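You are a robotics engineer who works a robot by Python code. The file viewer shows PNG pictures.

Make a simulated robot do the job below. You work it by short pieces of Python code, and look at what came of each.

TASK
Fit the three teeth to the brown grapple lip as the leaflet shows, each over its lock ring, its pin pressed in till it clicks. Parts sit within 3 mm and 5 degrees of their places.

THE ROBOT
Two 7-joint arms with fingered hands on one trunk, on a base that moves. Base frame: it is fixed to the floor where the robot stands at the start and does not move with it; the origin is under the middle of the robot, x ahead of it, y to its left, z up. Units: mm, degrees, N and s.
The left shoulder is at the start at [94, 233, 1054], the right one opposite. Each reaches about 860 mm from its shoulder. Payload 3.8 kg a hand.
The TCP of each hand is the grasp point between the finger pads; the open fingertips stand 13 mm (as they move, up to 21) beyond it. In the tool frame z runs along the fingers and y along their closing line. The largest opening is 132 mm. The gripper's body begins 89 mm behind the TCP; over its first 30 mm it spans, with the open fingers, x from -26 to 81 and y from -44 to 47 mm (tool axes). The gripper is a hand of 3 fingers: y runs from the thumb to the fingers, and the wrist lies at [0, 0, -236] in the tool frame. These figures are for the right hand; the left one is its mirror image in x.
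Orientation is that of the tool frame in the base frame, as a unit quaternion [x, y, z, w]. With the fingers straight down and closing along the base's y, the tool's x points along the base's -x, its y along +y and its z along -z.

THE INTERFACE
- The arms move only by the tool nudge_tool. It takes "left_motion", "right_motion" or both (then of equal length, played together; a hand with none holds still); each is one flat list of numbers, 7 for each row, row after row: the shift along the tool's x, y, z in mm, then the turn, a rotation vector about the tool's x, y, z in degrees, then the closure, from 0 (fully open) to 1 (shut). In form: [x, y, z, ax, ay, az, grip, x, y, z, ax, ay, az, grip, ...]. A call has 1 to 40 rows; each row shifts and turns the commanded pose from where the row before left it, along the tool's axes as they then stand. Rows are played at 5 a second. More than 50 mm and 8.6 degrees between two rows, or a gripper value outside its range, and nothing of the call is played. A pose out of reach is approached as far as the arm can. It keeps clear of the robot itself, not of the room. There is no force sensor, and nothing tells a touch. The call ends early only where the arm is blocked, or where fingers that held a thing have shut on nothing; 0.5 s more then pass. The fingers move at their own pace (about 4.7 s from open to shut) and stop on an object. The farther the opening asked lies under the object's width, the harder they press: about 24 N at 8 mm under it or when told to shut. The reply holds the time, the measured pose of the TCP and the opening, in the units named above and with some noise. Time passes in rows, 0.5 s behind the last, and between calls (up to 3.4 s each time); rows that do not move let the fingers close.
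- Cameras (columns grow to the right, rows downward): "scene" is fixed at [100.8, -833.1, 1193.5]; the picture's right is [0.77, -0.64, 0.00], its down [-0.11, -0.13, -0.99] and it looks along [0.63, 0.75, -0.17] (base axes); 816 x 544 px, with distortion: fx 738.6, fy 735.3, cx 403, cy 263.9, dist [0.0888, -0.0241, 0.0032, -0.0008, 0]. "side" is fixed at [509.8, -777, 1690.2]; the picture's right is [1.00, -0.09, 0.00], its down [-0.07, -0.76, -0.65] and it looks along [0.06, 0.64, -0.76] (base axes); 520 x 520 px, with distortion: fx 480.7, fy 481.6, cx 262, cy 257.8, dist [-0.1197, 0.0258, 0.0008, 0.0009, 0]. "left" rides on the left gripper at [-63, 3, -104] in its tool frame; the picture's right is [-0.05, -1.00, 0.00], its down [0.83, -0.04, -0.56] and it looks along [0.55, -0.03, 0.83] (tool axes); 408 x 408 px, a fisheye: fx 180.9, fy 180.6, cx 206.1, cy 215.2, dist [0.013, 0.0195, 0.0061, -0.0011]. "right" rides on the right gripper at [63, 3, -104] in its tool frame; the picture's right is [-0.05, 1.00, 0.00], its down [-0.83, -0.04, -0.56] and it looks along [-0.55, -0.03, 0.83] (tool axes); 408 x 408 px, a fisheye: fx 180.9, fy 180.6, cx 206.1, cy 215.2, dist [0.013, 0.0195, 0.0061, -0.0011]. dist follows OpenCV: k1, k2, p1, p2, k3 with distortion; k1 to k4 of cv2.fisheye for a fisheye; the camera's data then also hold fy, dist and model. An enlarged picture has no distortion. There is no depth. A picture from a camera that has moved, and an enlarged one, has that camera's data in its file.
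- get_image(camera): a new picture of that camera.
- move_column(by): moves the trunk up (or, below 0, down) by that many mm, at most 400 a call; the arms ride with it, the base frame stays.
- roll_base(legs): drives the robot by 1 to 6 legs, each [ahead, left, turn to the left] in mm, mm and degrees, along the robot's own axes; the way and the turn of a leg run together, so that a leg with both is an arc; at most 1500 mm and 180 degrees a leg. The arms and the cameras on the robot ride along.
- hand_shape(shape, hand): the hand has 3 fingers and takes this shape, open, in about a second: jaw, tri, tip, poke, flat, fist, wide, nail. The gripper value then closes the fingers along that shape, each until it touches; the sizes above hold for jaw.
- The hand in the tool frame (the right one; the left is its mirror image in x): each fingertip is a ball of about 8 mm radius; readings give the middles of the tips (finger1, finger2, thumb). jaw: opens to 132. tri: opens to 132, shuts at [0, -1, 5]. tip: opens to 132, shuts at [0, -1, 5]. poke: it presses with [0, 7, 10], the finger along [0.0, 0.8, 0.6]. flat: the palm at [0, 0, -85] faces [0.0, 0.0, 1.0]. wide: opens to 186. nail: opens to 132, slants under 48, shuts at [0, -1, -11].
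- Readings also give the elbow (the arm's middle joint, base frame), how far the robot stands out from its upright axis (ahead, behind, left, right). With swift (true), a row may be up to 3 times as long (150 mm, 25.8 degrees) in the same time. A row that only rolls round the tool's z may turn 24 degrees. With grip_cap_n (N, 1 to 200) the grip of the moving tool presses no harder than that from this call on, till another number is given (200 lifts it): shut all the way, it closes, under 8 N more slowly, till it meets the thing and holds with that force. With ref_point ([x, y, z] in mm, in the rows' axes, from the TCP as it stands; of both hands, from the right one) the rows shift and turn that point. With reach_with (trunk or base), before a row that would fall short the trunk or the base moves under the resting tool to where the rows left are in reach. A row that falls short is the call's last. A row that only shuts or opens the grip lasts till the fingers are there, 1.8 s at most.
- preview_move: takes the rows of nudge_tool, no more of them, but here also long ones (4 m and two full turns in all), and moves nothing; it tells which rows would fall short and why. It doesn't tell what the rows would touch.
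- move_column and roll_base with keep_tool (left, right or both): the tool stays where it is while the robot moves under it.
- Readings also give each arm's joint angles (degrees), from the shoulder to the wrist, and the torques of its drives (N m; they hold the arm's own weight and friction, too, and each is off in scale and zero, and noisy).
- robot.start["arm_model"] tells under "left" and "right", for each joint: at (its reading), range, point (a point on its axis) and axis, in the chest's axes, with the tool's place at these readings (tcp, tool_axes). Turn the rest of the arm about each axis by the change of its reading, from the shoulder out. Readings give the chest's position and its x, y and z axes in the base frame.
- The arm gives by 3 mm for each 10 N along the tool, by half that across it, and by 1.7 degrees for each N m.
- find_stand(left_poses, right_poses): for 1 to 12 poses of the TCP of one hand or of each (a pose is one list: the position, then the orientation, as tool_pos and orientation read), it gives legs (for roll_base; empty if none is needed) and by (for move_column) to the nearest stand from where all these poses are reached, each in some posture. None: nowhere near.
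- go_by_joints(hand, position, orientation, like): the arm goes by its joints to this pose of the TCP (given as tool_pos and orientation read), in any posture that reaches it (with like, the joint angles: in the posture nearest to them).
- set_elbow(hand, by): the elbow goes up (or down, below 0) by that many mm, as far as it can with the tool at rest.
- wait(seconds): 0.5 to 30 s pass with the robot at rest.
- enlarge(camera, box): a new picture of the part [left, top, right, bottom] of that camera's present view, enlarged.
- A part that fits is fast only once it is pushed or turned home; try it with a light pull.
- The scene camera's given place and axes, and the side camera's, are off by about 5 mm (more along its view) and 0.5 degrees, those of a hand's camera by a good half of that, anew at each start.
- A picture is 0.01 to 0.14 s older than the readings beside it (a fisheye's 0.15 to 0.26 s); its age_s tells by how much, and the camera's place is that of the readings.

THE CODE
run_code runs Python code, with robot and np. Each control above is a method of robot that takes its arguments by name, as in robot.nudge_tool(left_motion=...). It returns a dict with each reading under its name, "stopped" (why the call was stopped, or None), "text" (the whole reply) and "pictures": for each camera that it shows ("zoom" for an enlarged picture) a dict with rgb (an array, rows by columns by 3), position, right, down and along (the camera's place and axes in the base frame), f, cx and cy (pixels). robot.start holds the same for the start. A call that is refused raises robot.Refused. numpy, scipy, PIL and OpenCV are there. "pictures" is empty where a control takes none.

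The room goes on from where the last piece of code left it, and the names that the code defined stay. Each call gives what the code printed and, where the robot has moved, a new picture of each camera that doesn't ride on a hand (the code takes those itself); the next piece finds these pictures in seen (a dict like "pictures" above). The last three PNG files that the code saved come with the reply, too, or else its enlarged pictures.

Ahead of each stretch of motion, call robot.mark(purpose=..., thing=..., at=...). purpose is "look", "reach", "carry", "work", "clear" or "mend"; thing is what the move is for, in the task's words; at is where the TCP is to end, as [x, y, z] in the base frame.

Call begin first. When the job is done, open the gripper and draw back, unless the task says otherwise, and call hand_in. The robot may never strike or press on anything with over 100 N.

Request:
begin()

```text
The code runs in /workdir/runs/start0.
t: 0.0
left_tool_pos: [525.4, 275.3, 1071.5]
left_orientation: [-0.001, 1.0, 0.001, 0.0]
left_finger_gap: 132.1
left_shape: jaw
left_fingertips: [[-11.9, 74.3, 4.8], [11.6, 74.0, 4.6], [-0.5, -75.2, 4.0]]
left_joint angles: [133.8, 75.4, -68.6, 83.6, -71.5, 115.2, -46.3]
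left_joint torques: [12.32, 2.89, 5.32, -1.15, 0.05, -0.1, 0.01]
left_elbow: [315.7, 439.4, 1174.0]
right_tool_pos: [330.2, -172.9, 1114.7]
right_orientation: [0.0, 1.0, 0.0, 0.0]
right_finger_gap: 131.8
right_shape: jaw
right_fingertips: [[12.0, 73.7, 4.8], [-11.9, 73.8, 4.7], [0.0, -75.1, 4.3]]
right_joint angles: [141.7, 74.8, -53.5, 115.3, 135.5, -115.2, -1.9]
right_joint torques: [8.95, 1.12, 3.84, -3.07, -0.11, -0.04, -0.08]
right_elbow: [299.3, -429.6, 1207.5]
trunk travel left (down, up): [-343.0, 138.0]
robot x, y, heading: [2.4, 1.9, -0.0]
stands out: [612.0, 280.0, 508.0, 504.0]
chest position: [47.0, 0.8, 1042.0]
chest axes: [[0.8695, 0.0, -0.494], [0.0, 1.0, 0.0], [0.494, 0.0, 0.8695]]
at 0 s; pictures: scene, side
```

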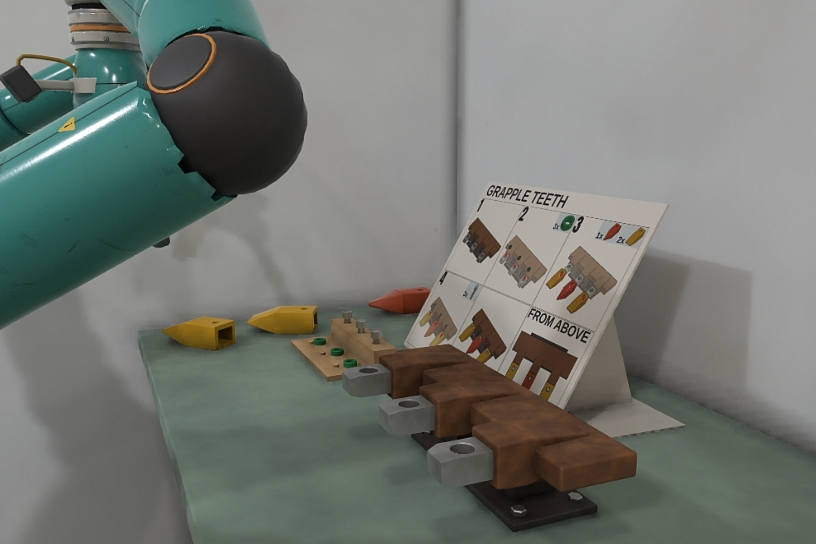

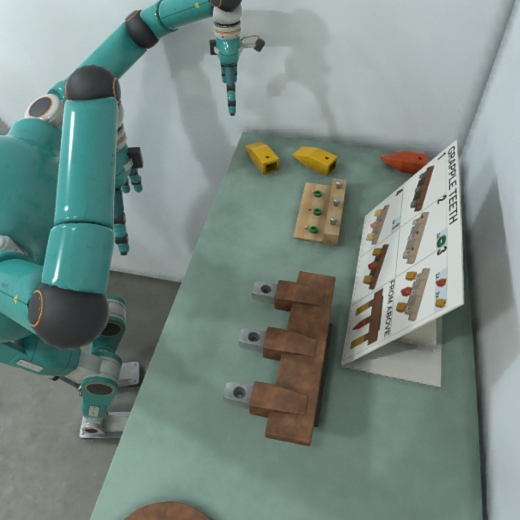

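```python
from PIL import Image
print(robot.start.keys())
print(robot.start['arm_model'])
def sv(p,name):
    Image.fromarray(np.asarray(p['rgb']).astype(np.uint8)).save(name)
r=robot.enlarge(camera='scene',box=[400,170,680,420]); z1=r['pictures']['zoom']; print(r['text']); print(z1['rgb'].shape, {k:v for k,v in z1.items() if k!='rgb'})
sv(z1,'a.png')
r=robot.enlarge(camera='side',box=[330,130,480,380]); z2=r['pictures']['zoom']; sv(z2,'b.png')
r=robot.get_image(camera='left'); l0=r['pictures']['left']; sv(l0,'c.png')
```

```text
dict_keys(['stopped', 'text', 't', 'left_tool_pos', 'left_orientation', 'left_finger_gap', 'left_shape', 'left_fingertips', 'left_joint angles', 'left_joint torques', 'left_elbow', 'right_tool_pos', 'right_orientation', 'right_finger_gap', 'right_shape', 'right_fingertips', 'right_joint angles', 'right_joint torques', 'right_elbow', 'trunk travel left (down, up)', 'robot x, y, heading', 'stands out', 'chest position', 'chest axes', 'pictures', 'arm_model'])
{'left': {'at': [133.78, 75.45, -68.58, 83.55, -71.49, 115.16, -46.35], 'range': [[-66.0, 170.0], [-23.0, 147.0], [-147.0, 147.0], [2.0, 144.0], [-164.0, 164.0], [-115.0, 115.0], [-172.0, 172.0]], 'point': [[20.0, 173.9, 0.0], [34.7, 232.7, 33.0], [71.5, 300.9, 90.9], [166.6, 439.0, 244.8], [211.0, 402.7, 326.3], [283.8, 276.4, 466.7], [310.9, 276.4, 418.9]], 'axis': [[0.0, -0.9553, -0.2955], [-0.6919, -0.2134, 0.6898], [-0.3798, -0.7049, -0.5991], [0.8683, -0.0484, -0.4937], [-0.3596, 0.624, -0.6937], [0.5996, 0.7242, 0.3406], [-0.4942, 0.0003, 0.8694]], 'slides': [False, False, False, False, False, False, False], 'tcp': [400.6, 276.3, 261.2], 'tool_axes': [[-0.8694, -0.001, -0.4942], [-0.0007, 1.0, -0.0007], [0.4942, -0.0003, -0.8694]]}, 'right': {'at': [141.7, 74.75, -53.52, 115.28, 135.52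, -115.17, -1.93], 'range': [[-66.0, 170.0], [-23.0, 147.0], [-147.0, 147.0], [2.0, 144.0], [-164.0, 164.0], [-115.0, 115.0], [-172.0, 172.0]], 'point': [[20.0, -173.9, 0.0], [32.6, -232.2, 34.8], [64.8, -298.1, 97.8], [138.4, -431.9, 266.5], [129.3, -355.5, 329.9], [92.1, -172.4, 407.8], [119.3, -172.4, 360.0]], 'axis': [[0.0, -0.9553, 0.2955], [0.7848, -0.1831, -0.592], [0.3324, -0.6819, 0.6516], [-0.942, -0.2737, 0.1941], [-0.1835, 0.9045, 0.3849], [0.869, -0.0338, 0.4937], [0.494, 0.0001, -0.8695]], 'slides': [False, False, False, False, False, False, False], 'tcp': [208.9, -172.4, 202.3], 'tool_axes': [[-0.8695, 0.0001, -0.494], [0.0001, 1.0, 0.0001], [0.494, 0.0001, -0.8695]]}}
2.17 times; it has an f, cx and cy of its own
(542, 816, 3) {'position': array([ 100.8, -833.1, 1193.5]), 'right': array([ 0.7654, -0.6436,  0.    ]), 'down': array([-0.1103, -0.1311, -0.9852]), 'along': array([ 0.634 ,  0.7541, -0.1713]), 'f': 1599.5, 'cx': 114.5, 'cy': 204.1, 'age_s': 0.054}
at 0 s; pictures: a.png, b.png, c.png
```

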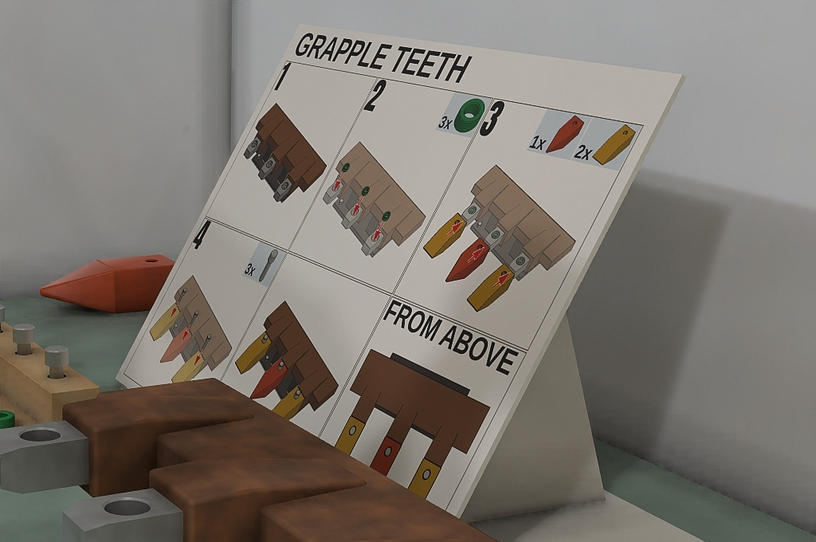

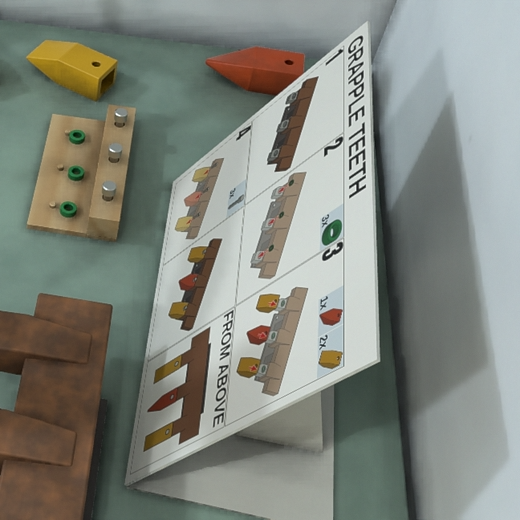

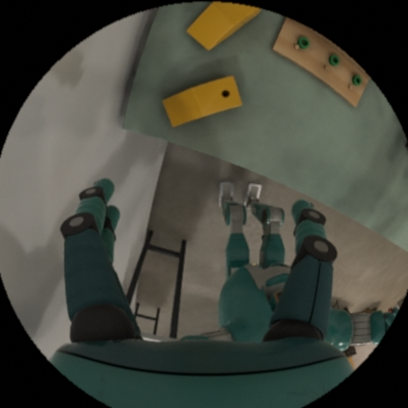

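```python
Z={}
def zoom(cam,box,name):
    r=robot.enlarge(camera=cam,box=box); p=r['pictures']['zoom']; Z[name]=p; sv(p,name+'.png'); print(name,r['text'],p['rgb'].shape); return p
zoom('scene',[490,205,650,320],'l23')
zoom('scene',[405,270,545,370],'l45')
zoom('side',[335,265,425,355],'l6')
```

```text
l23 4.70 times; it has an f, cx and cy of its own (542, 816, 3)
l45 5.41 times; it has an f, cx and cy of its own (542, 816, 3)
l6 5.61 times; it has an f, cx and cy of its own (520, 520, 3)
at 0 s; pictures: l23.png, l45.png, l6.png
```

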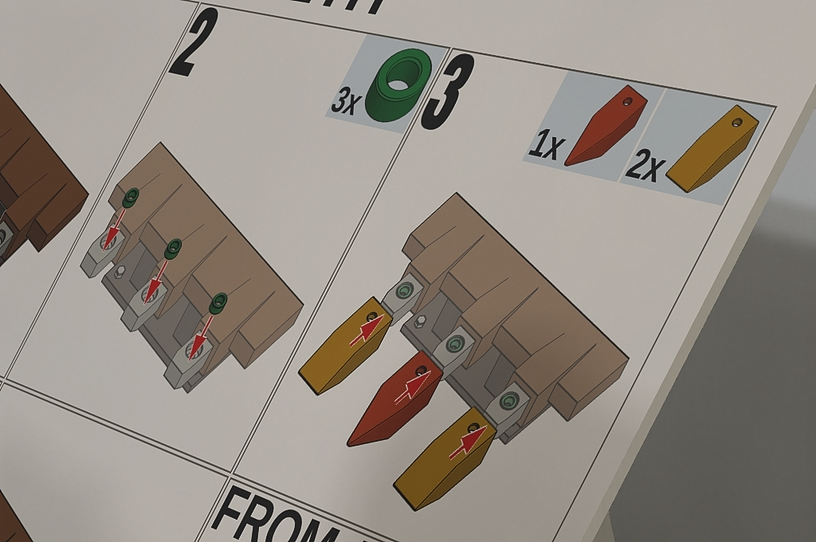

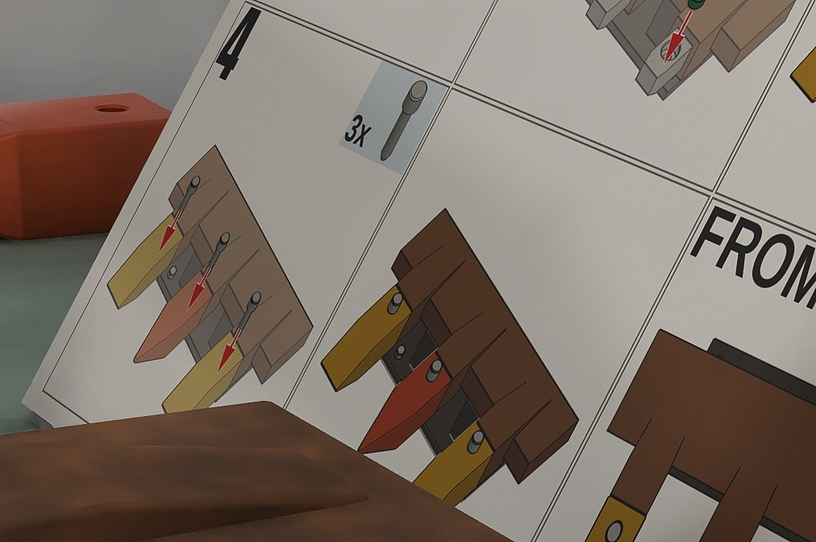

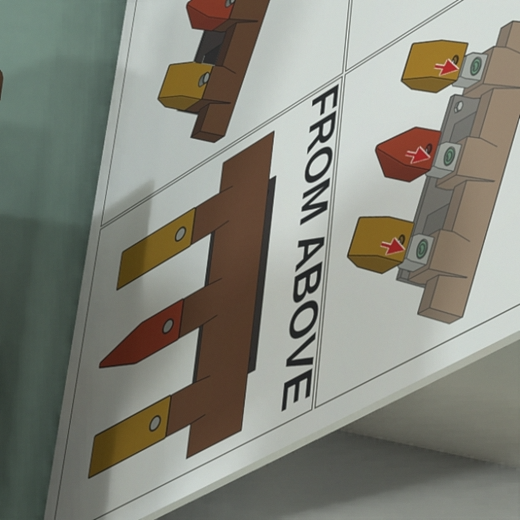

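```python
zoom('scene',[275,300,411,391],'s_tray')
zoom('scene',[155,280,325,380],'s_teeth')
zoom('scene',[330,340,530,500],'s_nose')
```

```text
s_tray 5.95 times; it has an f, cx and cy of its own (542, 816, 3)
s_teeth 4.86 times; it has an f, cx and cy of its own (542, 816, 3)
s_nose 3.42 times; it has an f, cx and cy of its own (542, 816, 3)
at 0 s; pictures: s_tray.png, s_teeth.png, s_nose.png
```

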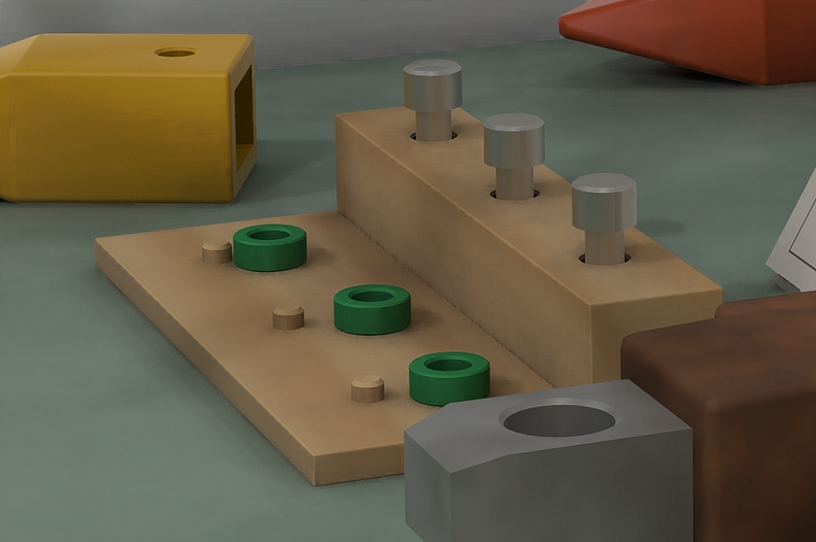

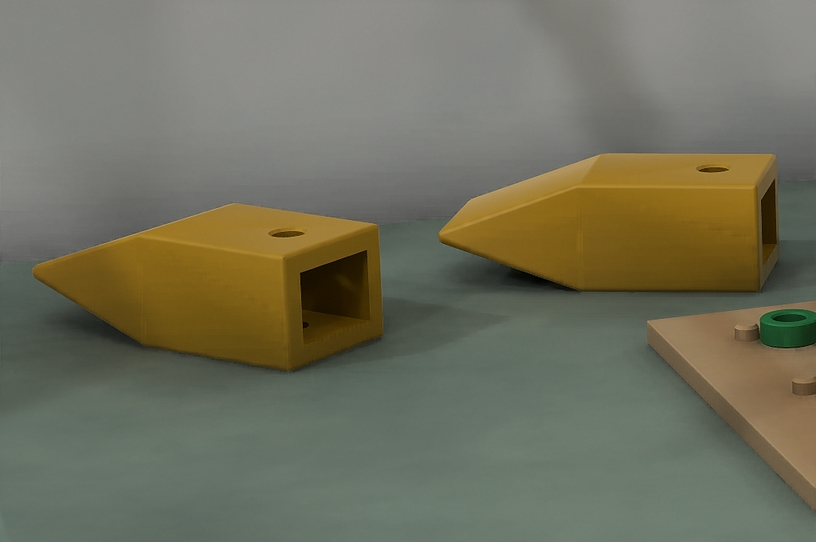

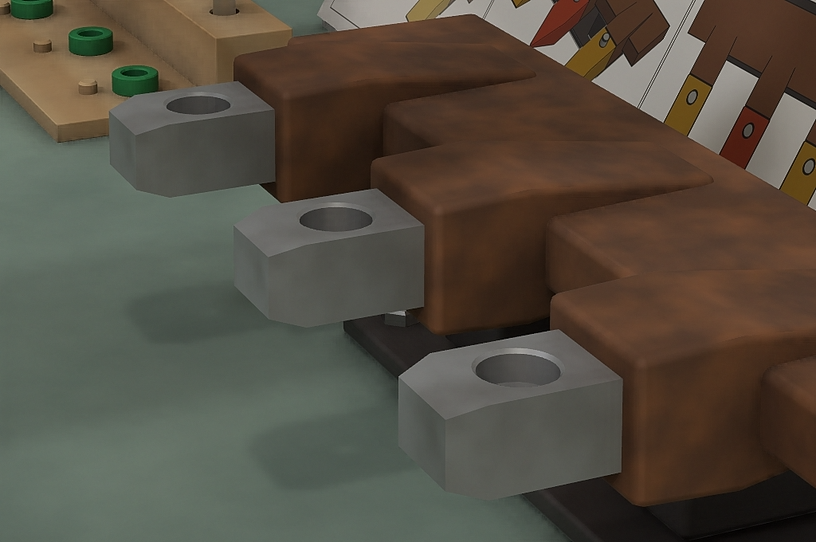

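```python
zoom('side',[277,167,364,254],'d_tray')
zoom('side',[240,110,345,215],'d_teeth')
zoom('side',[205,268,355,418],'d_nose')
```

```text
d_tray 5.92 times; it has an f, cx and cy of its own (520, 520, 3)
d_teeth 4.86 times; it has an f, cx and cy of its own (520, 520, 3)
d_nose 3.41 times; it has an f, cx and cy of its own (520, 520, 3)
at 0 s; pictures: d_tray.png, d_teeth.png, d_nose.png
```

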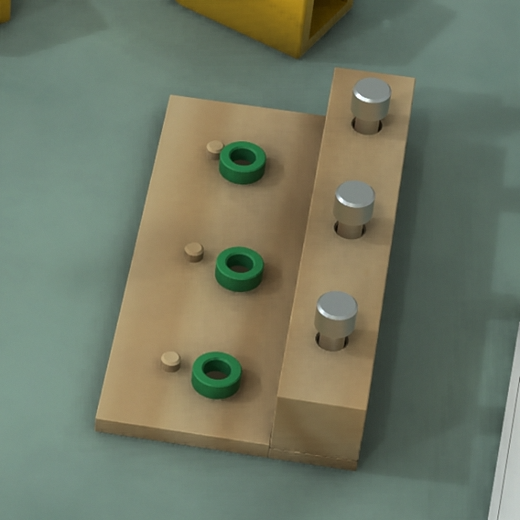

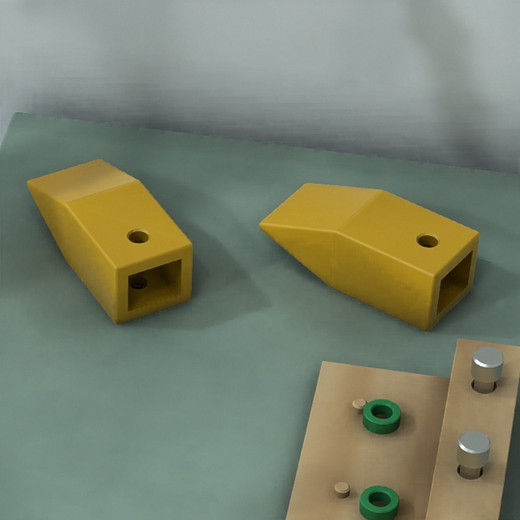

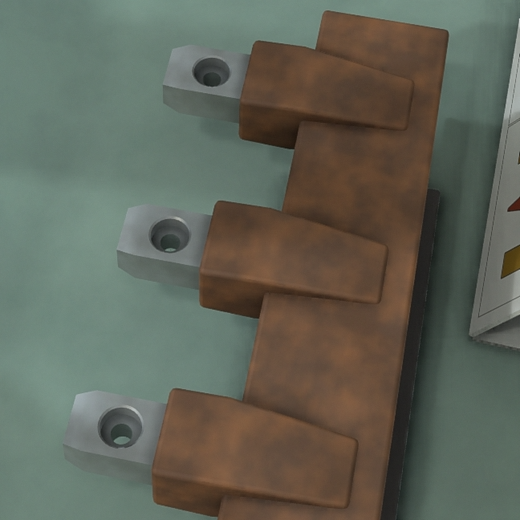

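```python
zoom('side',[235,255,322,342],'d_n1')
zoom('side',[222,300,309,387],'d_n2')
zoom('side',[208,355,295,442],'d_n3')
```

```text
d_n1 5.95 times; it has an f, cx and cy of its own (520, 520, 3)
d_n2 5.92 times; it has an f, cx and cy of its own (520, 520, 3)
d_n3 5.79 times; it has an f, cx and cy of its own (520, 520, 3)
at 0 s; pictures: d_n1.png, d_n2.png, d_n3.png
```

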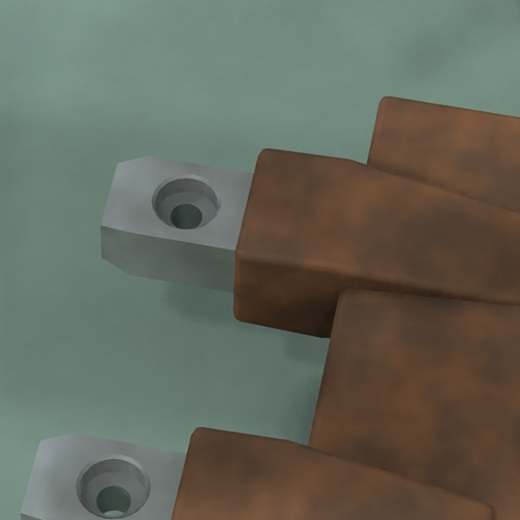

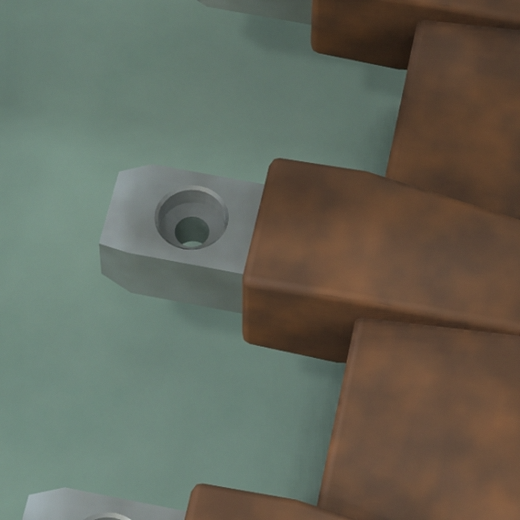

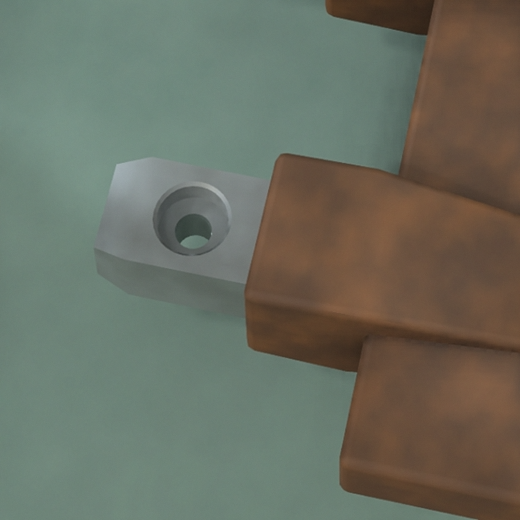

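```python
zoom('scene',[330,350,466,441],'s_n12')
zoom('scene',[405,415,541,506],'s_n3')
zoom('scene',[330,255,466,346],'s_red')
```

```text
s_n12 5.99 times; it has an f, cx and cy of its own (542, 816, 3)
s_n3 6.03 times; it has an f, cx and cy of its own (542, 816, 3)
s_red 5.94 times; it has an f, cx and cy of its own (542, 816, 3)
at 0 s; pictures: s_n12.png, s_n3.png, s_red.png
```

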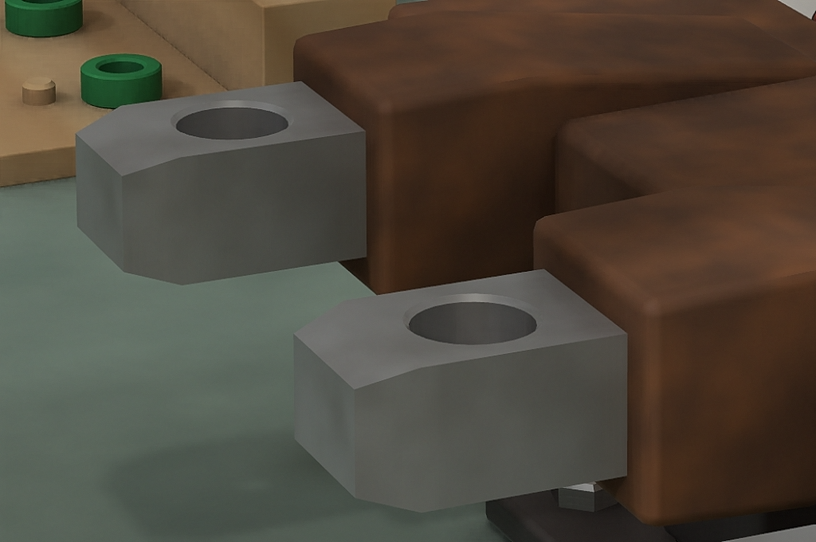

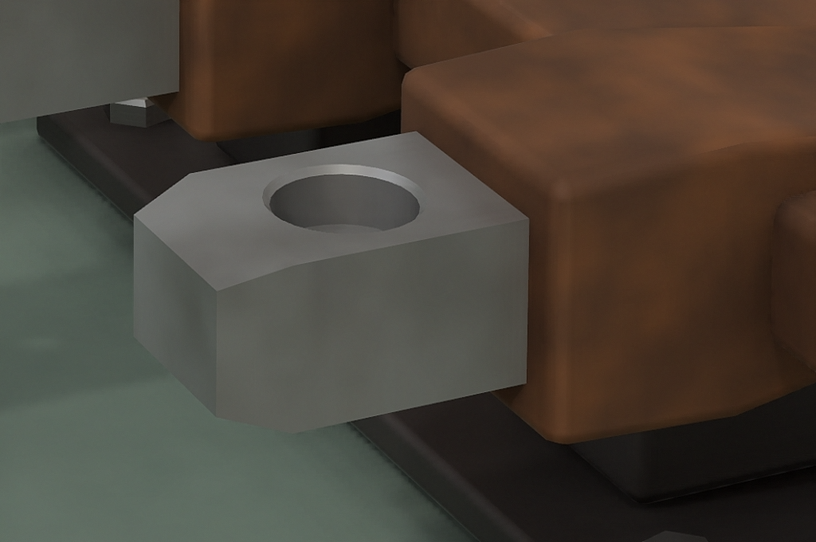

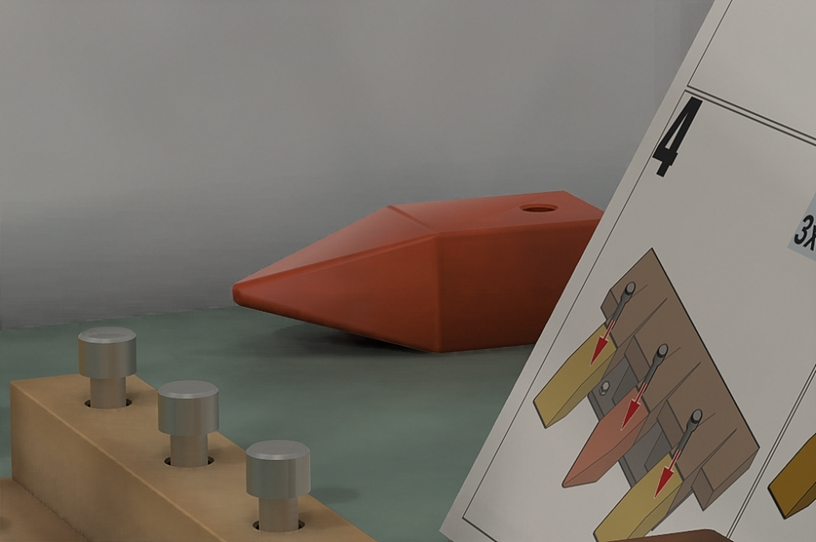

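```python
zoom('side',[365,120,452,207],'d_red')
zoom('left',[150,0,380,150],'lz')
r=robot.get_image(camera='right'); r0=r['pictures']['right']; sv(r0,'c.png')
print({k:v for k,v in r0.items() if k!='rgb'})
print({k:v for k,v in l0.items() if k!='rgb'})
```

```text
d_red 5.67 times; it has an f, cx and cy of its own (520, 520, 3)
lz 0.53 times; it has an f, cx and cy of its own (408, 408, 3)
{'position': array([ 265.5, -168.8, 1219.4]), 'right': array([5.040e-02, 9.987e-01, 5.000e-04]), 'down': array([ 0.831 , -0.0422,  0.5545]), 'along': array([ 0.5539, -0.0275, -0.8322]), 'f': 180.9, 'cx': 206.1, 'cy': 215.2, 'fy': 180.6, 'dist': array([ 0.013 ,  0.0195,  0.0061, -0.0011]), 'model': 'fisheye', 'age_s': 0.172}
{'position': array([ 589.4,  277.8, 1177.3]), 'right': array([ 5.320e-02, -9.986e-01,  6.000e-04]), 'down': array([-0.8309, -0.0439,  0.5546]), 'along': array([-0.5538, -0.03  , -0.832 ]), 'f': 180.9, 'cx': 206.1, 'cy': 215.2, 'fy': 180.6, 'dist': array([ 0.013 ,  0.0195,  0.0061, -0.0011]), 'model': 'fisheye', 'age_s': 0.166}
at 0 s; pictures: d_red.png, lz.png, c.png
```

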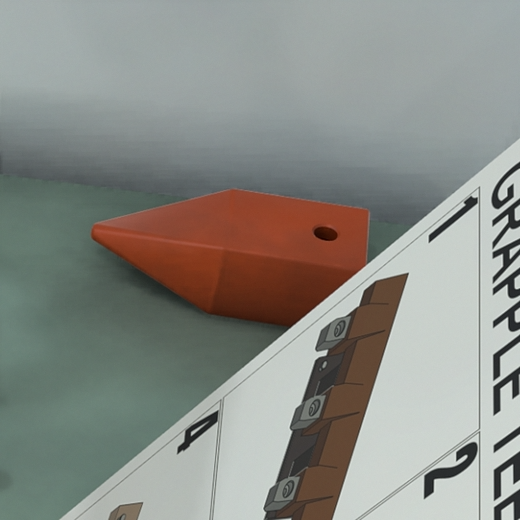

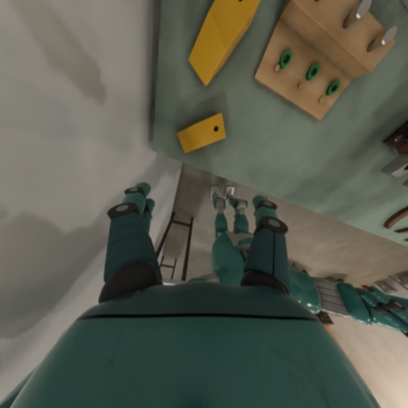

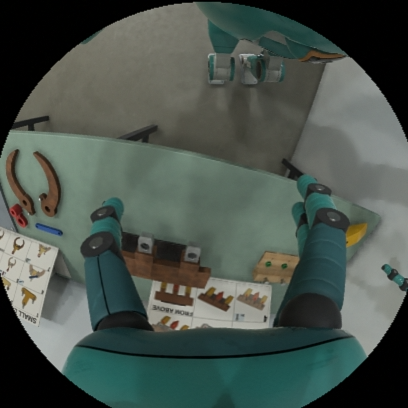

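```python
import cv2
from scipy.spatial.transform import Rotation as Rot
from scipy.optimize import least_squares
np.set_printoptions(precision=2,suppress=True,linewidth=160)
def camR(p):
    M=np.array([p['right'],p['down'],p['along']],float)
    U,S,Vt=np.linalg.svd(M); return U@Vt
def ray(p,uv):
    u,v=uv
    if p.get('model')=='fisheye':
        K=np.array([[p['f'],0,p['cx']],[0,p['fy'],p['cy']],[0,0,1]])
        x,y=cv2.fisheye.undistortPoints(np.array([[[u,v]]],float),K,np.array(p['dist']))[0,0]
    elif 'dist' in p:
        K=np.array([[p['f'],0,p['cx']],[0,p['fy'],p['cy']],[0,0,1]])
        x,y=cv2.undistortPoints(np.array([[[u,v]]],float),K,np.array(p['dist']))[0,0]
    else:
        x=(u-p['cx'])/p['f']; y=(v-p['cy'])/p['f']
    d=camR(p).T@np.array([x,y,1.]); return np.array(p['position'],float),d/np.linalg.norm(d)
def proj(p,X):
    X=np.atleast_2d(np.array(X,float)); c=(X-np.array(p['position']))@camR(p).T
    if p.get('model')=='fisheye':
        r=np.hypot(c[:,0],c[:,1]); th=np.arctan2(r,c[:,2]); k=p['dist']
        td=th*(1+k[0]*th**2+k[1]*th**4+k[2]*th**6+k[3]*th**8)
        return np.c_[p['f']*td*c[:,0]/r+p['cx'],p['fy']*td*c[:,1]/r+p['cy']]
    if 'dist' in p:
        K=np.array([[p['f'],0,p['cx']],[0,p['fy'],p['cy']],[0,0,1]])
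        return cv2.projectPoints(c,np.zeros(3),np.zeros(3),K,np.array(p['dist']))[0][:,0]
    return np.c_[p['f']*c[:,0]/c[:,2]+p['cx'],p['f']*c[:,1]/c[:,2]+p['cy']]
def tri(*obs):
    A=np.zeros((3,3));b=np.zeros(3);rs=[]
    for p,uv in obs:
        if isinstance(p,str):p=Z[p]
        o,d=ray(p,uv);M=np.eye(3)-np.outer(d,d);A+=M;b+=M@o;rs.append((o,M))
    X=np.linalg.solve(A,b); return X,[round(float(np.linalg.norm(M@(X-o))),2) for o,M in rs]
def onz(p,uv,z):
    if isinstance(p,str):p=Z[p]
    o,d=ray(p,uv); return o+d*(z-o[2])/d[2]
OBS={
'ring1':[('s_tray',(269.5,234)),('d_tray',(243,157))],
'ring2':[('s_tray',(372,295)),('d_tray',(239.5,263.5))],
'ring3':[('s_tray',(449,364)),('d_tray',(216.5,370))],
'pin1':[('s_tray',(432,66)),('d_tray',(372,93))],
'pin2':[('s_tray',(514,121)),('d_tray',(354.5,196))],
'pin3':[('s_tray',(604,182)),('d_tray',(336,308))],
'blockA':[('s_tray',(335,113)),('d_tray',(334,68))],
'blockB':[('s_tray',(590,305)),('d_tray',(277,398))],
'blockC':[('s_tray',(722,289)),('d_tray',(366,408))],
'trayA':[('s_tray',(95,238)),('d_tray',(170,95))],
'trayB':[('s_tray',(314,456)),('d_tray',(96,420))],
'trayB0':[('s_tray',(315,486)),('d_tray',(96,432))],
'n1':[('s_n12',(231,120)),('d_n1',(186.5,202))],
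'n2':[('s_n12',(472,319)),('d_n2',(191.5,217.5))],
'n3':[('s_n3',(343.5,198)),('d_n3',(192.5,218.5))],
'n1tipR':[('s_n12',(121,176)),('d_n1',(101,226))],
'n1tipL':[('s_n12',(75,133)),('d_n1',(117,163))],
'n2tipR':[('s_n12',(355,389)),('d_n2',(100,244))],
'n2tipL':[('s_n12',(293,335)),('d_n2',(119,171))],
'n3tipR':[('s_n3',(217,291)),('d_n3',(94,249))],
'n3tipL':[('s_n3',(134,214)),('d_n3',(116,164))],
'n3tipRb':[('s_n3',(217,416)),('d_n3',(98,275))],
'yAhole':[('s_teeth',(286.5,233)),('d_teeth',(138,236.5))],
'yBhole':[('s_teeth',(712,169)),('d_teeth',(427,241))],
'yA_c1':[('s_teeth',(285,257)),('d_teeth',(117,270))],
'yA_c2':[('s_teeth',(378,224)),('d_teeth',(192,245))],
'yA_c1b':[('s_teeth',(290,371)),('d_teeth',(118,323))],
'yA_t1':[('s_teeth',(32,270)),('d_teeth',(27,182))],
'yB_c1':[('s_teeth',(756,187)),('d_teeth',(436,279))],
'yB_c2':[('s_teeth',(776,155)),('d_teeth',(479,233))],
'yB_c1b':[('s_teeth',(759,291)),('d_teeth',(428,331))],
'yB_t1':[('s_teeth',(439,237)),('d_teeth',(260,225))],
'rhole':[('s_red',(539,208.5)),('d_red',(325,233))],
'rtip':[('s_red',(235,293)),('d_red',(93,232))],
'rsh1':[('s_red',(438,234)),('d_red',(222,249))],
'rsh2':[('s_red',(391,206)),('d_red',(232,189))],
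'rc2':[('s_red',(565,191)),('d_red',(370,209))],
}
Z['z1']=z1;Z['z2']=z2
OBS['leafTL']=[('z1',(299,24)),('z2',(367,22))]
OBS['leafTR']=[('z1',(683,73)),('z2',(378,361))]
OBS['leafBL']=[('z1',(116,379)),('z2',(173,181))]
for k,o in OBS.items(): print(k,*tri(*o))
```

```text
ring1 [731.45 115.98 873.5 ] [3.92, 3.92]
ring2 [719.3   51.67 873.68] [3.69, 3.69]
ring3 [700.31  -7.28 873.54] [3.51, 3.51]
pin1 [779.99 107.56 913.11] [4.64, 4.64]
pin2 [761.1   46.25 913.07] [4.11, 4.11]
pin3 [742.03 -15.42 912.98] [3.91, 3.91]
blockA [774.   146.26 893.8 ] [4.11, 4.11]
blockB [716.41 -42.27 893.09] [3.67, 3.67]
blockC [749.75 -50.46 892.68] [3.39, 3.39]
trayA [708.49 167.11 865.59] [3.73, 3.73]
trayB [650.59 -22.23 865.13] [3.3, 3.3]
trayB0 [651.   -21.85 857.69] [3.33, 3.33]
n1 [ 567.47 -223.47  942.46] [2.42, 2.42]
n2 [ 535.31 -327.77  942.61] [2.16, 2.16]
n3 [ 503.21 -431.93  942.84] [2.14, 2.14]
n1tipR [ 539.18 -228.44  939.44] [2.3, 2.3]
n1tipL [ 546.6  -203.73  939.63] [2.04, 2.04]
n2tipR [ 507.25 -332.77  939.62] [2.0, 2.0]
n2tipL [ 514.71 -307.67  939.29] [1.82, 1.82]
n3tipR [ 474.86 -437.27  939.91] [2.03, 2.03]
n3tipL [ 482.36 -412.34  940.03] [1.73, 1.73]
n3tipRb [ 474.93 -437.42  922.56] [2.04, 2.04]
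yAhole [616.89 242.61 895.91] [3.43, 3.43]
yBhole [771.83 224.19 896.96] [4.36, 4.36]
yA_c1 [602.94 215.44 895.62] [3.32, 3.32]
yA_c2 [645.11 232.41 896.27] [3.62, 3.62]
yA_c1b [603.97 218.01 856.79] [3.15, 3.15]
yA_t1 [561.53 322.11 876.63] [3.24, 3.24]
yB_c1 [770.89 193.68 896.  ] [4.86, 4.86]
yB_c2 [801.32 228.16 897.01] [4.17, 4.17]
yB_c1b [771.22 194.78 858.68] [4.18, 4.18]
yB_t1 [688.26 271.38 876.89] [3.84, 3.84]
rhole [1021.97  203.71  899.05] [5.57, 5.57]
rtip [925.07 238.95 879.19] [5.51, 5.51]
rsh1 [971.07 195.09 899.49] [4.73, 4.73]
rsh2 [988.78 239.58 898.83] [4.92, 4.92]
rc2 [1048.75  220.55  898.43] [6.0, 6.0]
leafTL [ 974.55  -13.84 1119.78] [5.38, 5.38]
leafTR [ 838.19 -406.35 1119.46] [4.69, 4.69]
leafBL [835.98  34.59 863.55] [3.55, 3.55]
at 0 s; pictures: none, as the robot has not moved
```

```python
S0=robot.start['pictures']; print({k:v for k,v in S0['side'].items() if k!='rgb'})
ang=np.radians(-17.13); U=np.array([np.cos(ang),np.sin(ang),0]); V=np.array([-np.sin(ang),np.cos(ang),0]); ZZ=np.array([0,0,1.])
def uv(X): return np.array([X@U,X@V,X[2]])
def W(u,v,z): return u*U+v*V+z*ZZ
for px in [(243,131),(180,283),(90,518),(483,518),(470,300),(400,150)]:
    print('side',px,uv(onz(S0['side'],px,857)))
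for px in [(138,331),(190,520),(816,455),(640,378)]:
    print('scene',px,uv(onz(S0['scene'],px,857)))
print('floor/wall',[uv(onz(S0['side'],px,0)) for px in [(112,270),(180,283)]],[uv(onz(l0,px,0)) for px in [(167,142),(150,225)]])
print('feet',[onz(S0['side'],px,20) for px in [(140,363),(138,385),(80,438),(122,436)]])
print('right cam table',[uv(onz(r0,px,857)) for px in [(10,131),(200,153),(382,218)]])
print('right cam legs',[uv(onz(r0,px,20)) for px in [(155,128),(45,120),(285,162)]])
zoom('side',[185,30,275,120],'d_hand')
zoom('left',[55,160,155,260],'lf1')
zoom('left',[265,180,365,280],'lf2')
```

```text
{'position': array([ 509.8, -777. , 1690.2]), 'right': array([ 1.  , -0.09,  0.  ]), 'down': array([-0.07, -0.76, -0.65]), 'along': array([ 0.06,  0.64, -0.76]), 'f': 480.7, 'cx': 262.0, 'cy': 257.8, 'fy': 481.6, 'dist': array([-0.12,  0.03,  0.  ,  0.  ,  0.  ]), 'model': 'radial', 'age_s': 0.043}
side (243, 131) [415.37 566.28 857.  ]
side (180, 283) [410.71  -9.25 857.  ]
side (90, 518) [ 411.9  -496.24  857.  ]
side (483, 518) [1035.12 -368.52  857.  ]
side (470, 300) [1034.99   73.7   857.  ]
side (400, 150) [874.16 573.32 857.  ]
scene (138, 331) [408.54 569.84 857.  ]
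scene (190, 520) [ 408.4  -127.32  857.  ]
scene (816, 455) [1038.49 -239.54  857.  ]
scene (640, 378) [1037.35   26.98  857.  ]
floor/wall [array([-233.34,  596.15,    0.  ]), array([ 96.65, 590.54,   0.  ])] [array([195.28, 604.01,   0.  ]), array([-509.96,  575.37,    0.  ])]
feet [array([118.31, 142.29,  20.  ]), array([116.26,  49.49,  20.  ]), array([ -80.82, -142.07,   20.  ]), array([  70.39, -144.21,   20.  ])]
right cam table [array([ 401.47, -607.74,  857.  ]), array([393.85, -72.69, 857.  ]), array([398.9 , 570.83, 857.  ])]
right cam legs [array([ 496.59, -377.16,   20.  ]), array([  519.37, -1326.47,    20.  ]), array([492.08, 550.96,  20.  ])]
d_hand 5.43 times; it has an f, cx and cy of its own (520, 520, 3)
lf1 2.75 times; it has an f, cx and cy of its own (408, 408, 3)
lf2 2.55 times; it has an f, cx and cy of its own (408, 408, 3)
at 0 s; pictures: d_hand.png, lf1.png, lf2.png
```

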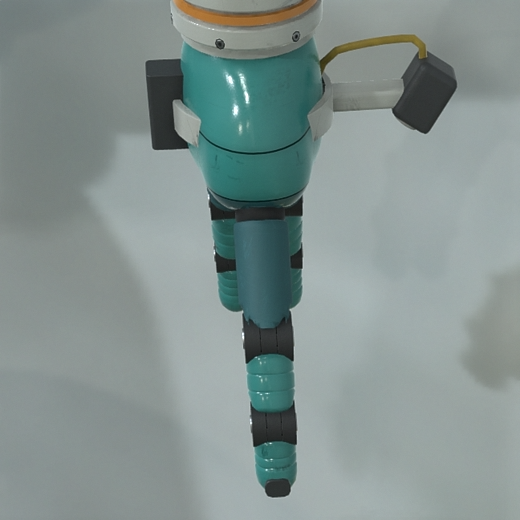

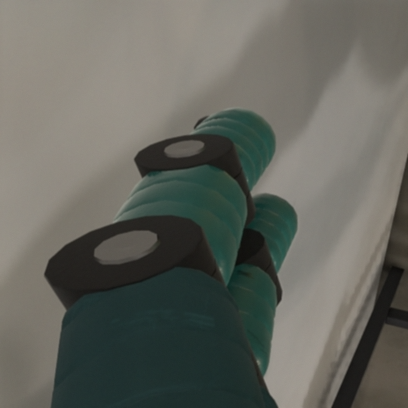

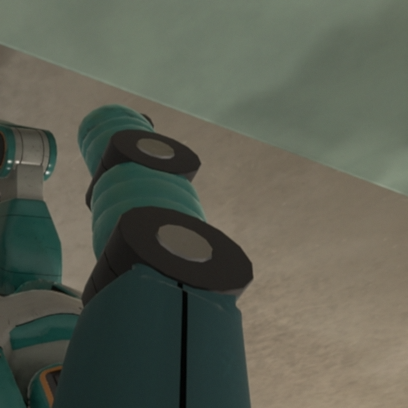

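```python
print({k:v for k,v in Z['lf1'].items() if k!='rgb'}); print({k:v for k,v in Z['d_hand'].items() if k!='rgb'})
R0=Rot.from_quat([0,1,0,0])
A0=-17.13
def ori(delta): return Rot.from_euler('z',A0+delta,degrees=True)*R0
def pose(u,v,z,d): return list(W(u,v,z))+list(ori(d).as_quat())
PS={'ring1':(665,326,878,-20),'ring3':(671,199,878,10),'n1':(608,-46,956,20),'n3':(608,-265,956,20),'n3h':(608,-265,1030,0),'n3pre':(510,-265,930,0),'yA':(503,433,877,-51),'yB':(648,452,877,-24),'red':(890,497,877,-3),'redup':(880,490,960,-3),'pin1':(714,332,990,0)}
r=robot.find_stand(left_poses=[pose(*p) for p in PS.values()]); print(r['text'])
r=robot.find_stand(left_poses=[pose(*p) for k,p in PS.items() if 'red' not in k]); print(r['text'])
r=robot.find_stand(right_poses=[pose(*p) for k,p in PS.items()]); print(r['text'])
AM=robot.start['arm_model']
def fk(side,q):
    m=AM[side]; R=np.eye(3); t=np.zeros(3); pts=[]
    for i in range(7):
        a=np.array(m['axis'][i]); a=a/np.linalg.norm(a); p=np.array(m['point'][i]); pts.append(R@p+t)
        Ri=Rot.from_rotvec(a*np.radians(q[i]-m['at'][i])).as_matrix()
        t=R@(p-Ri@p)+t; R=R@Ri
    return R@np.array(m['tcp'])+t, R@np.array(m['tool_axes']).T, np.array(pts)
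P=np.array(AM['left']['point']); print(np.linalg.norm(np.diff(P,axis=0),axis=1), np.linalg.norm(P[3]-P[1]),np.linalg.norm(P[5]-P[3]))
```

```text
{'position': array([ 589.4,  277.8, 1177.3]), 'right': array([ 0.05, -1.  ,  0.  ]), 'down': array([-0.83, -0.04,  0.55]), 'along': array([-0.55, -0.03, -0.83]), 'f': 497.0, 'cx': 552.0, 'cy': 224.0, 'age_s': 0.166}
{'position': array([ 509.8, -777. , 1690.2]), 'right': array([ 1.  , -0.09,  0.  ]), 'down': array([-0.07, -0.76, -0.65]), 'along': array([ 0.06,  0.64, -0.76]), 'f': 2611.6, 'cx': 440.1, 'cy': 1275.3, 'age_s': 0.043}
legs: [[300.0, -150.0, 0.0], [0.0, 0.0, -30.0]]
by: 100.0
legs: [[150.0, -150.0, 0.0], [0.0, 0.0, -30.0]]
by: 100.0
legs: [[225.0, 75.0, 0.0], [0.0, 0.0, 60.0]]
by: 0.0
[ 69.01  96.74 227.6   99.66 202.39  54.95] 323.7538262322161 299.02208948504125
at 0 s; pictures: scene, side
```

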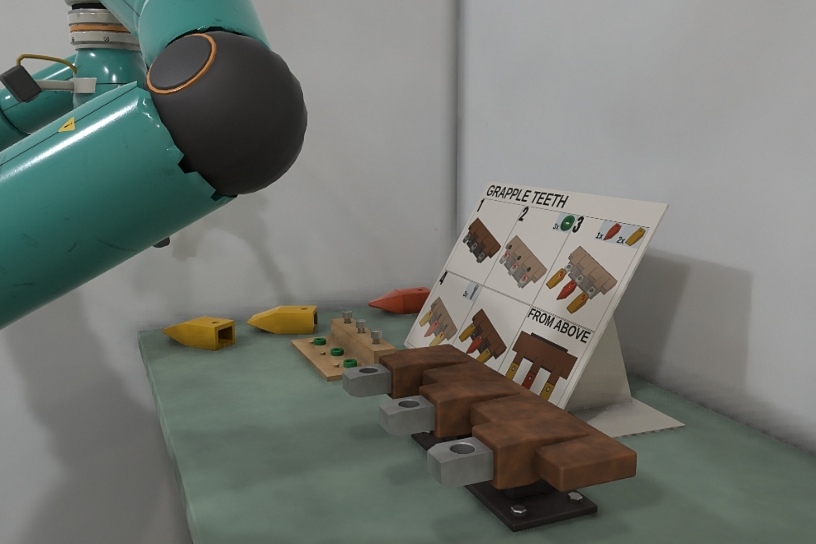

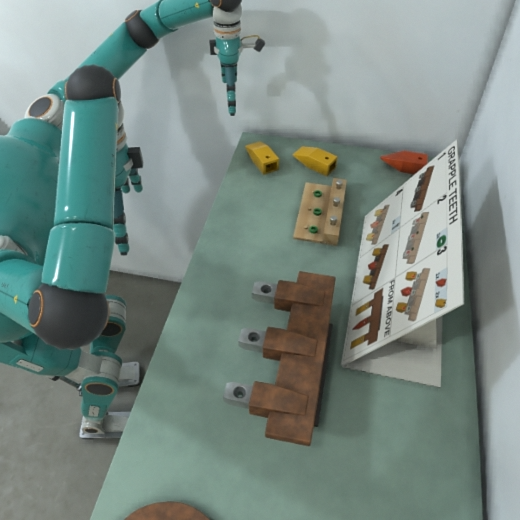

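```python
def chest_from(u,v,hrel,cx=47,cz=1042,bow=29.6):
    Rh=Rot.from_euler('z',A0+hrel,degrees=True).as_matrix()
    return W(u,v,0)+Rh@np.array([cx,0,cz]), Rh@Rot.from_euler('y',bow,degrees=True).as_matrix()
def ik(side,ch,X,R,q0=None):
    c,Rc=ch; m=AM[side]; rg=np.array(m['range']); mid=rg.mean(1); half=(rg[:,1]-rg[:,0])/2
    q0=np.clip(np.array(m['at'] if q0 is None else q0,float),rg[:,0]+1,rg[:,1]-1)
    def f(q):
        t,Rt,_=fk(side,q)
        return np.r_[c+Rc@t-X,200*Rot.from_matrix(Rc@Rt@R.as_matrix().T).as_rotvec(),1.0*((q-mid)/half)**3]
    s=least_squares(f,q0,bounds=(rg[:,0],rg[:,1])); q=s.x
    return q,np.linalg.norm(s.fun[:6]),c+Rc@fk(side,q)[2][3]
for ch,name in [(chest_from(280,-50,-13),'low'),(chest_from(290,-50,-13,30,1142,15),'high')]:
    print(name)
    for k,p in PS.items():
        q,e,el=ik('left',ch,W(*p[:3]),ori(p[3])); print(k,q.round(0),round(e,1),uv(el).round(0))
ST=robot.start
def cur(side,r=None):
    r=r or ST; return np.array(r[side+'_tool_pos'],float),Rot.from_quat(r[side+'_orientation'])
def row(p0,R0_,p1,R1,g):
    return list(R0_.inv().apply(np.array(p1)-p0))+list(np.degrees((R0_.inv()*R1).as_rotvec()))+[g]
p,R=cur('right')
for tgt in [(150,-450,750),(100,-420,600),(60,-400,450)]:
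    mid=np.array([280,-380,950.])
    print(tgt,robot.preview_move(right_motion=row(p,R,mid,R,0)+row(mid,R,tgt,R,0))['text'])
```

```text
low
ring1 [ 98. 139. -75. 133. -70.  76. -79.] 0.0 [ 401.  453. 1176.]
ring3 [ 63. 124. -29. 140. -65.  73. -20.] 0.0 [ 502.  433. 1192.]
n1 [136.  62. -70. 132. -61.  89.  45.] 0.0 [ 710.  235. 1181.]
n3 [143.  24. -77.  90. -66.  89.  41.] 0.0 [ 688.   23. 1185.]
n3h [150.  25. -74.  83. -60.  96.  17.] 0.0 [ 668.   24. 1222.]
n3pre [143.  16. -73. 100. -69.  86.  38.] 0.0 [ 672.  -14. 1174.]
yA [  96.  147.  -90.  124.  -69.   87. -132.] 89.5 [ 357.  442. 1184.]
yB [  94.  147.  -85.  117.  -66.   73. -111.] 0.0 [ 359.  439. 1191.]
red [ 101.  100.  -78.   54.  -74.   90. -102.] 0.0 [ 601.  422. 1107.]
redup [ 117.  101.  -81.   52.  -81.  102. -102.] 0.0 [ 597.  418. 1130.]
pin1 [ 89. 133. -49. 114. -58.  94. -63.] 0.0 [ 439.  445. 1192.]
high
ring1 [ 49. 126. -65. 133. -80.  51. -72.] 0.0 [ 462.  447. 1298.]
ring3 [ 33.  98. -26. 140. -92.  78. -10.] 0.0 [ 543.  462. 1176.]
n1 [117.  55. -85. 137. -78.  75.  47.] 0.0 [ 715.  224. 1263.]
n3 [125.  18. -87.  93. -72.  76.  41.] 0.0 [ 687.   16. 1257.]
n3h [132.  21. -83.  90. -64.  81.  18.] 0.0 [ 674.   25. 1300.]
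n3pre [126.  10. -85. 102. -76.  73.  39.] 0.0 [ 666.  -23. 1249.]
yA [  27.  147.  -90.  136.  -45.   17. -166.] 11.2 [ 428.  379. 1385.]
yB [  54.  133.  -83.  118.  -66.   45. -110.] 0.0 [ 426.  442. 1314.]
red [  72.   90.  -76.   53.  -71.   77. -102.] 0.0 [ 606.  425. 1173.]
redup [ 85.  97. -81.  59. -72.  85. -99.] 0.0 [ 587.  431. 1213.]
pin1 [ 67. 126. -58. 122. -67.  75. -60.] 0.0 [ 448.  452. 1292.]
(150, -450, 750) right hand would fall short: row 2 (row 2: joint 2, 4 at its end (1 is at the shoulder); short by 198.0 mm and 0.0 degrees; the last pose is in reach with the trunk moved by 50.0 mm; with reach_with the robot looks for a place from which the rows are in reach)
right fingertips at the last pose, as now bent (base frame): [[137.0, -375.0, 746.0], [161.0, -375.0, 746.0], [149.0, -524.0, 747.0]]
(100, -420, 600) right hand would fall short: row 2 (row 2: joint 2, 4 at its end (1 is at the shoulder); short by 353.0 mm and 0.0 degrees; another posture of the arm reaches the last pose; with reach_with the robot looks for a place from which the rows are in reach)
right fingertips at the last pose, as now bent (base frame): [[87.0, -345.0, 596.0], [111.0, -345.0, 596.0], [99.0, -494.0, 597.0]]
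(60, -400, 450) right hand would fall short: row 2 (row 2: joint 2, 4 at its end (1 is at the shoulder); short by 504.0 mm and 0.0 degrees; another posture of the arm reaches the last pose; with reach_with the robot looks for a place from which the rows are in reach)
right fingertips at the last pose, as now bent (base frame): [[47.0, -325.0, 446.0], [71.0, -325.0, 446.0], [59.0, -474.0, 447.0]]
at 0 s; pictures: scene, side
```

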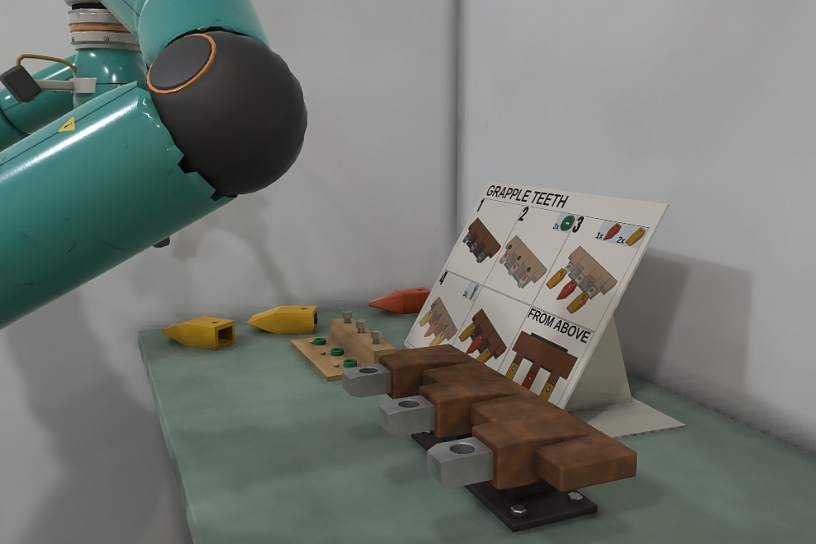

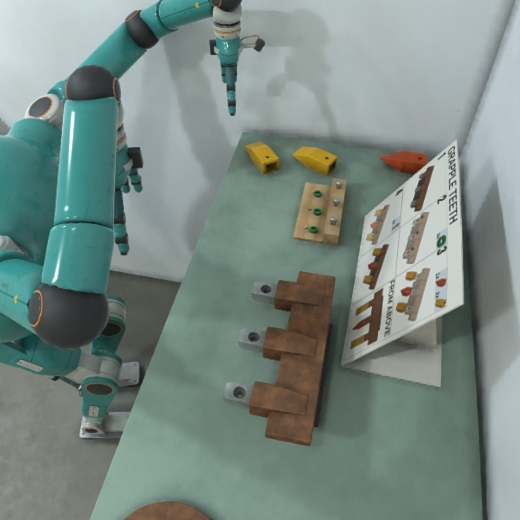

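```python
rg=np.array(AM['left']['range'])
def score(ch,keys):
    out=[]
    for k in keys:
        p=PS[k]; q,e,el=ik('left',ch,W(*p[:3]),ori(p[3]))
        mg=min((q-rg[:,0]).min(),(rg[:,1]-q).min(),q[3]-15)
        out.append((mg if e<0.5 else -e,k,uv(el)[1]))
    return min(out)[:2],max(o[2] for o in out)
keys=[k for k in PS if 'red' not in k]
res=[]
for hi in (0,1):
  for u in (140,190,240):
    for v in (-150,-100,-50):
        for h in (-13,0,17):
            ch=chest_from(u,v,h,*((30,1142,15) if hi else (47,1042,29.6)))
            s=score(ch,keys); s2=score(ch,['red','redup'])
            res.append((round(s[0][0],1),s[0][1],round(s[1]),round(s2[0][0],1),hi,u,v,h))
for x in sorted(res,reverse=True)[:40]: print(x)
```

```text
(np.float64(28.3), 'pin1', 443, np.float64(-94.8), 1, 140, -100, 0)
(np.float64(27.3), 'pin1', 395, np.float64(-111.8), 1, 140, -150, 0)
(np.float64(26.1), 'n3pre', 417, np.float64(-91.7), 1, 240, -150, 17)
(np.float64(25.6), 'n1', 393, np.float64(-83.0), 1, 190, -150, 0)
(np.float64(25.1), 'yA', 443, np.float64(-65.5), 1, 190, -100, 0)
(np.float64(23.3), 'n3', 419, np.float64(-121.1), 1, 190, -150, 17)
(np.float64(20.6), 'yA', 492, np.float64(-50.0), 1, 190, -50, 0)
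(np.float64(20.3), 'n3', 492, np.float64(-79.9), 1, 140, -50, 0)
(np.float64(17.6), 'yA', 451, np.float64(-37.4), 1, 240, -100, 0)
(np.float64(17.1), 'yA', 366, np.float64(-90.7), 1, 140, -150, -13)
(np.float64(17.1), 'n3', 467, np.float64(-74.9), 1, 240, -100, 17)
(np.float64(15.9), 'pin1', 405, np.float64(-79.5), 0, 240, -150, 17)
(np.float64(15.5), 'yA', 414, np.float64(-72.4), 1, 140, -100, -13)
(np.float64(15.5), 'n3h', 417, np.float64(-107.7), 0, 190, -150, 17)
(np.float64(15.4), 'n1', 401, np.float64(-55.6), 1, 240, -150, 0)
(np.float64(15.2), 'yA', 462, np.float64(-56.0), 1, 140, -50, -13)
(np.float64(13.5), 'pin1', 432, np.float64(-84.1), 0, 140, -100, 0)
(np.float64(13.2), 'yA', 500, np.float64(-21.0), 1, 240, -50, 0)
(np.float64(12.8), 'pin1', 384, np.float64(-100.8), 0, 140, -150, 0)
(np.float64(12.7), 'n3', 468, np.float64(-104.8), 1, 190, -100, 17)
(np.float64(12.6), 'n3h', 456, np.float64(-63.2), 0, 240, -100, 17)
(np.float64(11.8), 'yA', 491, np.float64(-41.0), 0, 190, -50, 0)
(np.float64(11.3), 'yA', 442, np.float64(-56.4), 0, 190, -100, 0)
(np.float64(11.3), 'n3h', 467, np.float64(-91.8), 0, 190, -100, 17)
(np.float64(11.1), 'pin1', 392, np.float64(-73.4), 0, 190, -150, 0)
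(np.float64(10.5), 'yA', 359, np.float64(-63.5), 1, 190, -150, -13)
(np.float64(8.8), 'yA', 407, np.float64(-44.6), 1, 190, -100, -13)
(np.float64(8.1), 'yA', 462, np.float64(-27.4), 1, 190, -50, -13)
(np.float64(6.7), 'n3h', 482, np.float64(-69.3), 0, 140, -50, 0)
(np.float64(6.4), 'n3h', 504, np.float64(-48.8), 0, 240, -50, 17)
(np.float64(6.0), 'n3', 518, np.float64(-60.0), 1, 240, -50, 17)
(np.float64(3.8), 'yA', 385, np.float64(-47.7), 0, 240, -150, 0)
(np.float64(3.8), 'n1', 356, np.float64(-37.7), 1, 240, -150, -13)
(np.float64(2.8), 'yA', 413, np.float64(-17.8), 1, 240, -100, -13)
(np.float64(2.4), 'yA', 489, np.float64(-13.2), 0, 240, -50, 0)
(np.float64(2.4), 'pin1', 412, np.float64(-152.0), 1, 140, -150, 17)
(np.float64(2.3), 'yA', 433, np.float64(-29.6), 0, 240, -100, 0)
(np.float64(1.8), 'yA', 347, np.float64(-83.3), 0, 140, -150, -13)
(np.float64(1.6), 'yA', 451, np.float64(1.2), 1, 240, -50, -13)
(np.float64(-0.5), 'yA', 397, np.float64(-65.3), 0, 140, -100, -13)
at 0 s; pictures: none, as the robot has not moved
```

```python
from scipy.spatial.transform import Slerp
def ease(n):
    s=np.arange(1,n+1)/n; return 0.5*s+0.5*(3*s**2-2*s**3)
p,R=cur('right'); c=np.array([94,-233,0.]); rows=[]; pp,Rp=p,R
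for s in ease(12):
    Rz=Rot.from_euler('z',-78*s,degrees=True); p1=c+Rz.apply(p-c)+np.array([0,0,-130*s]); R1=Rz*R
    rows+=row(pp,Rp,p1,R1,0); pp,Rp=p1,R1
print(pp); print(robot.preview_move(right_motion=rows)['text'])
park_rows=rows; park_at=pp
```

```text
[ 201.9  -451.54  984.7 ]
right hand would fall short: row 12 (row 12: joint 2, 6 at its end (1 is at the shoulder); short by 10.0 mm and 2.0 degrees; another posture of the arm reaches the last pose; with reach_with the robot looks for a place from which the rows are in reach)
right fingertips at the last pose, as now bent (base frame): [[271.0, -424.0, 980.0], [276.0, -448.0, 980.0], [128.0, -467.0, 981.0]]
at 0 s; pictures: scene, side
```

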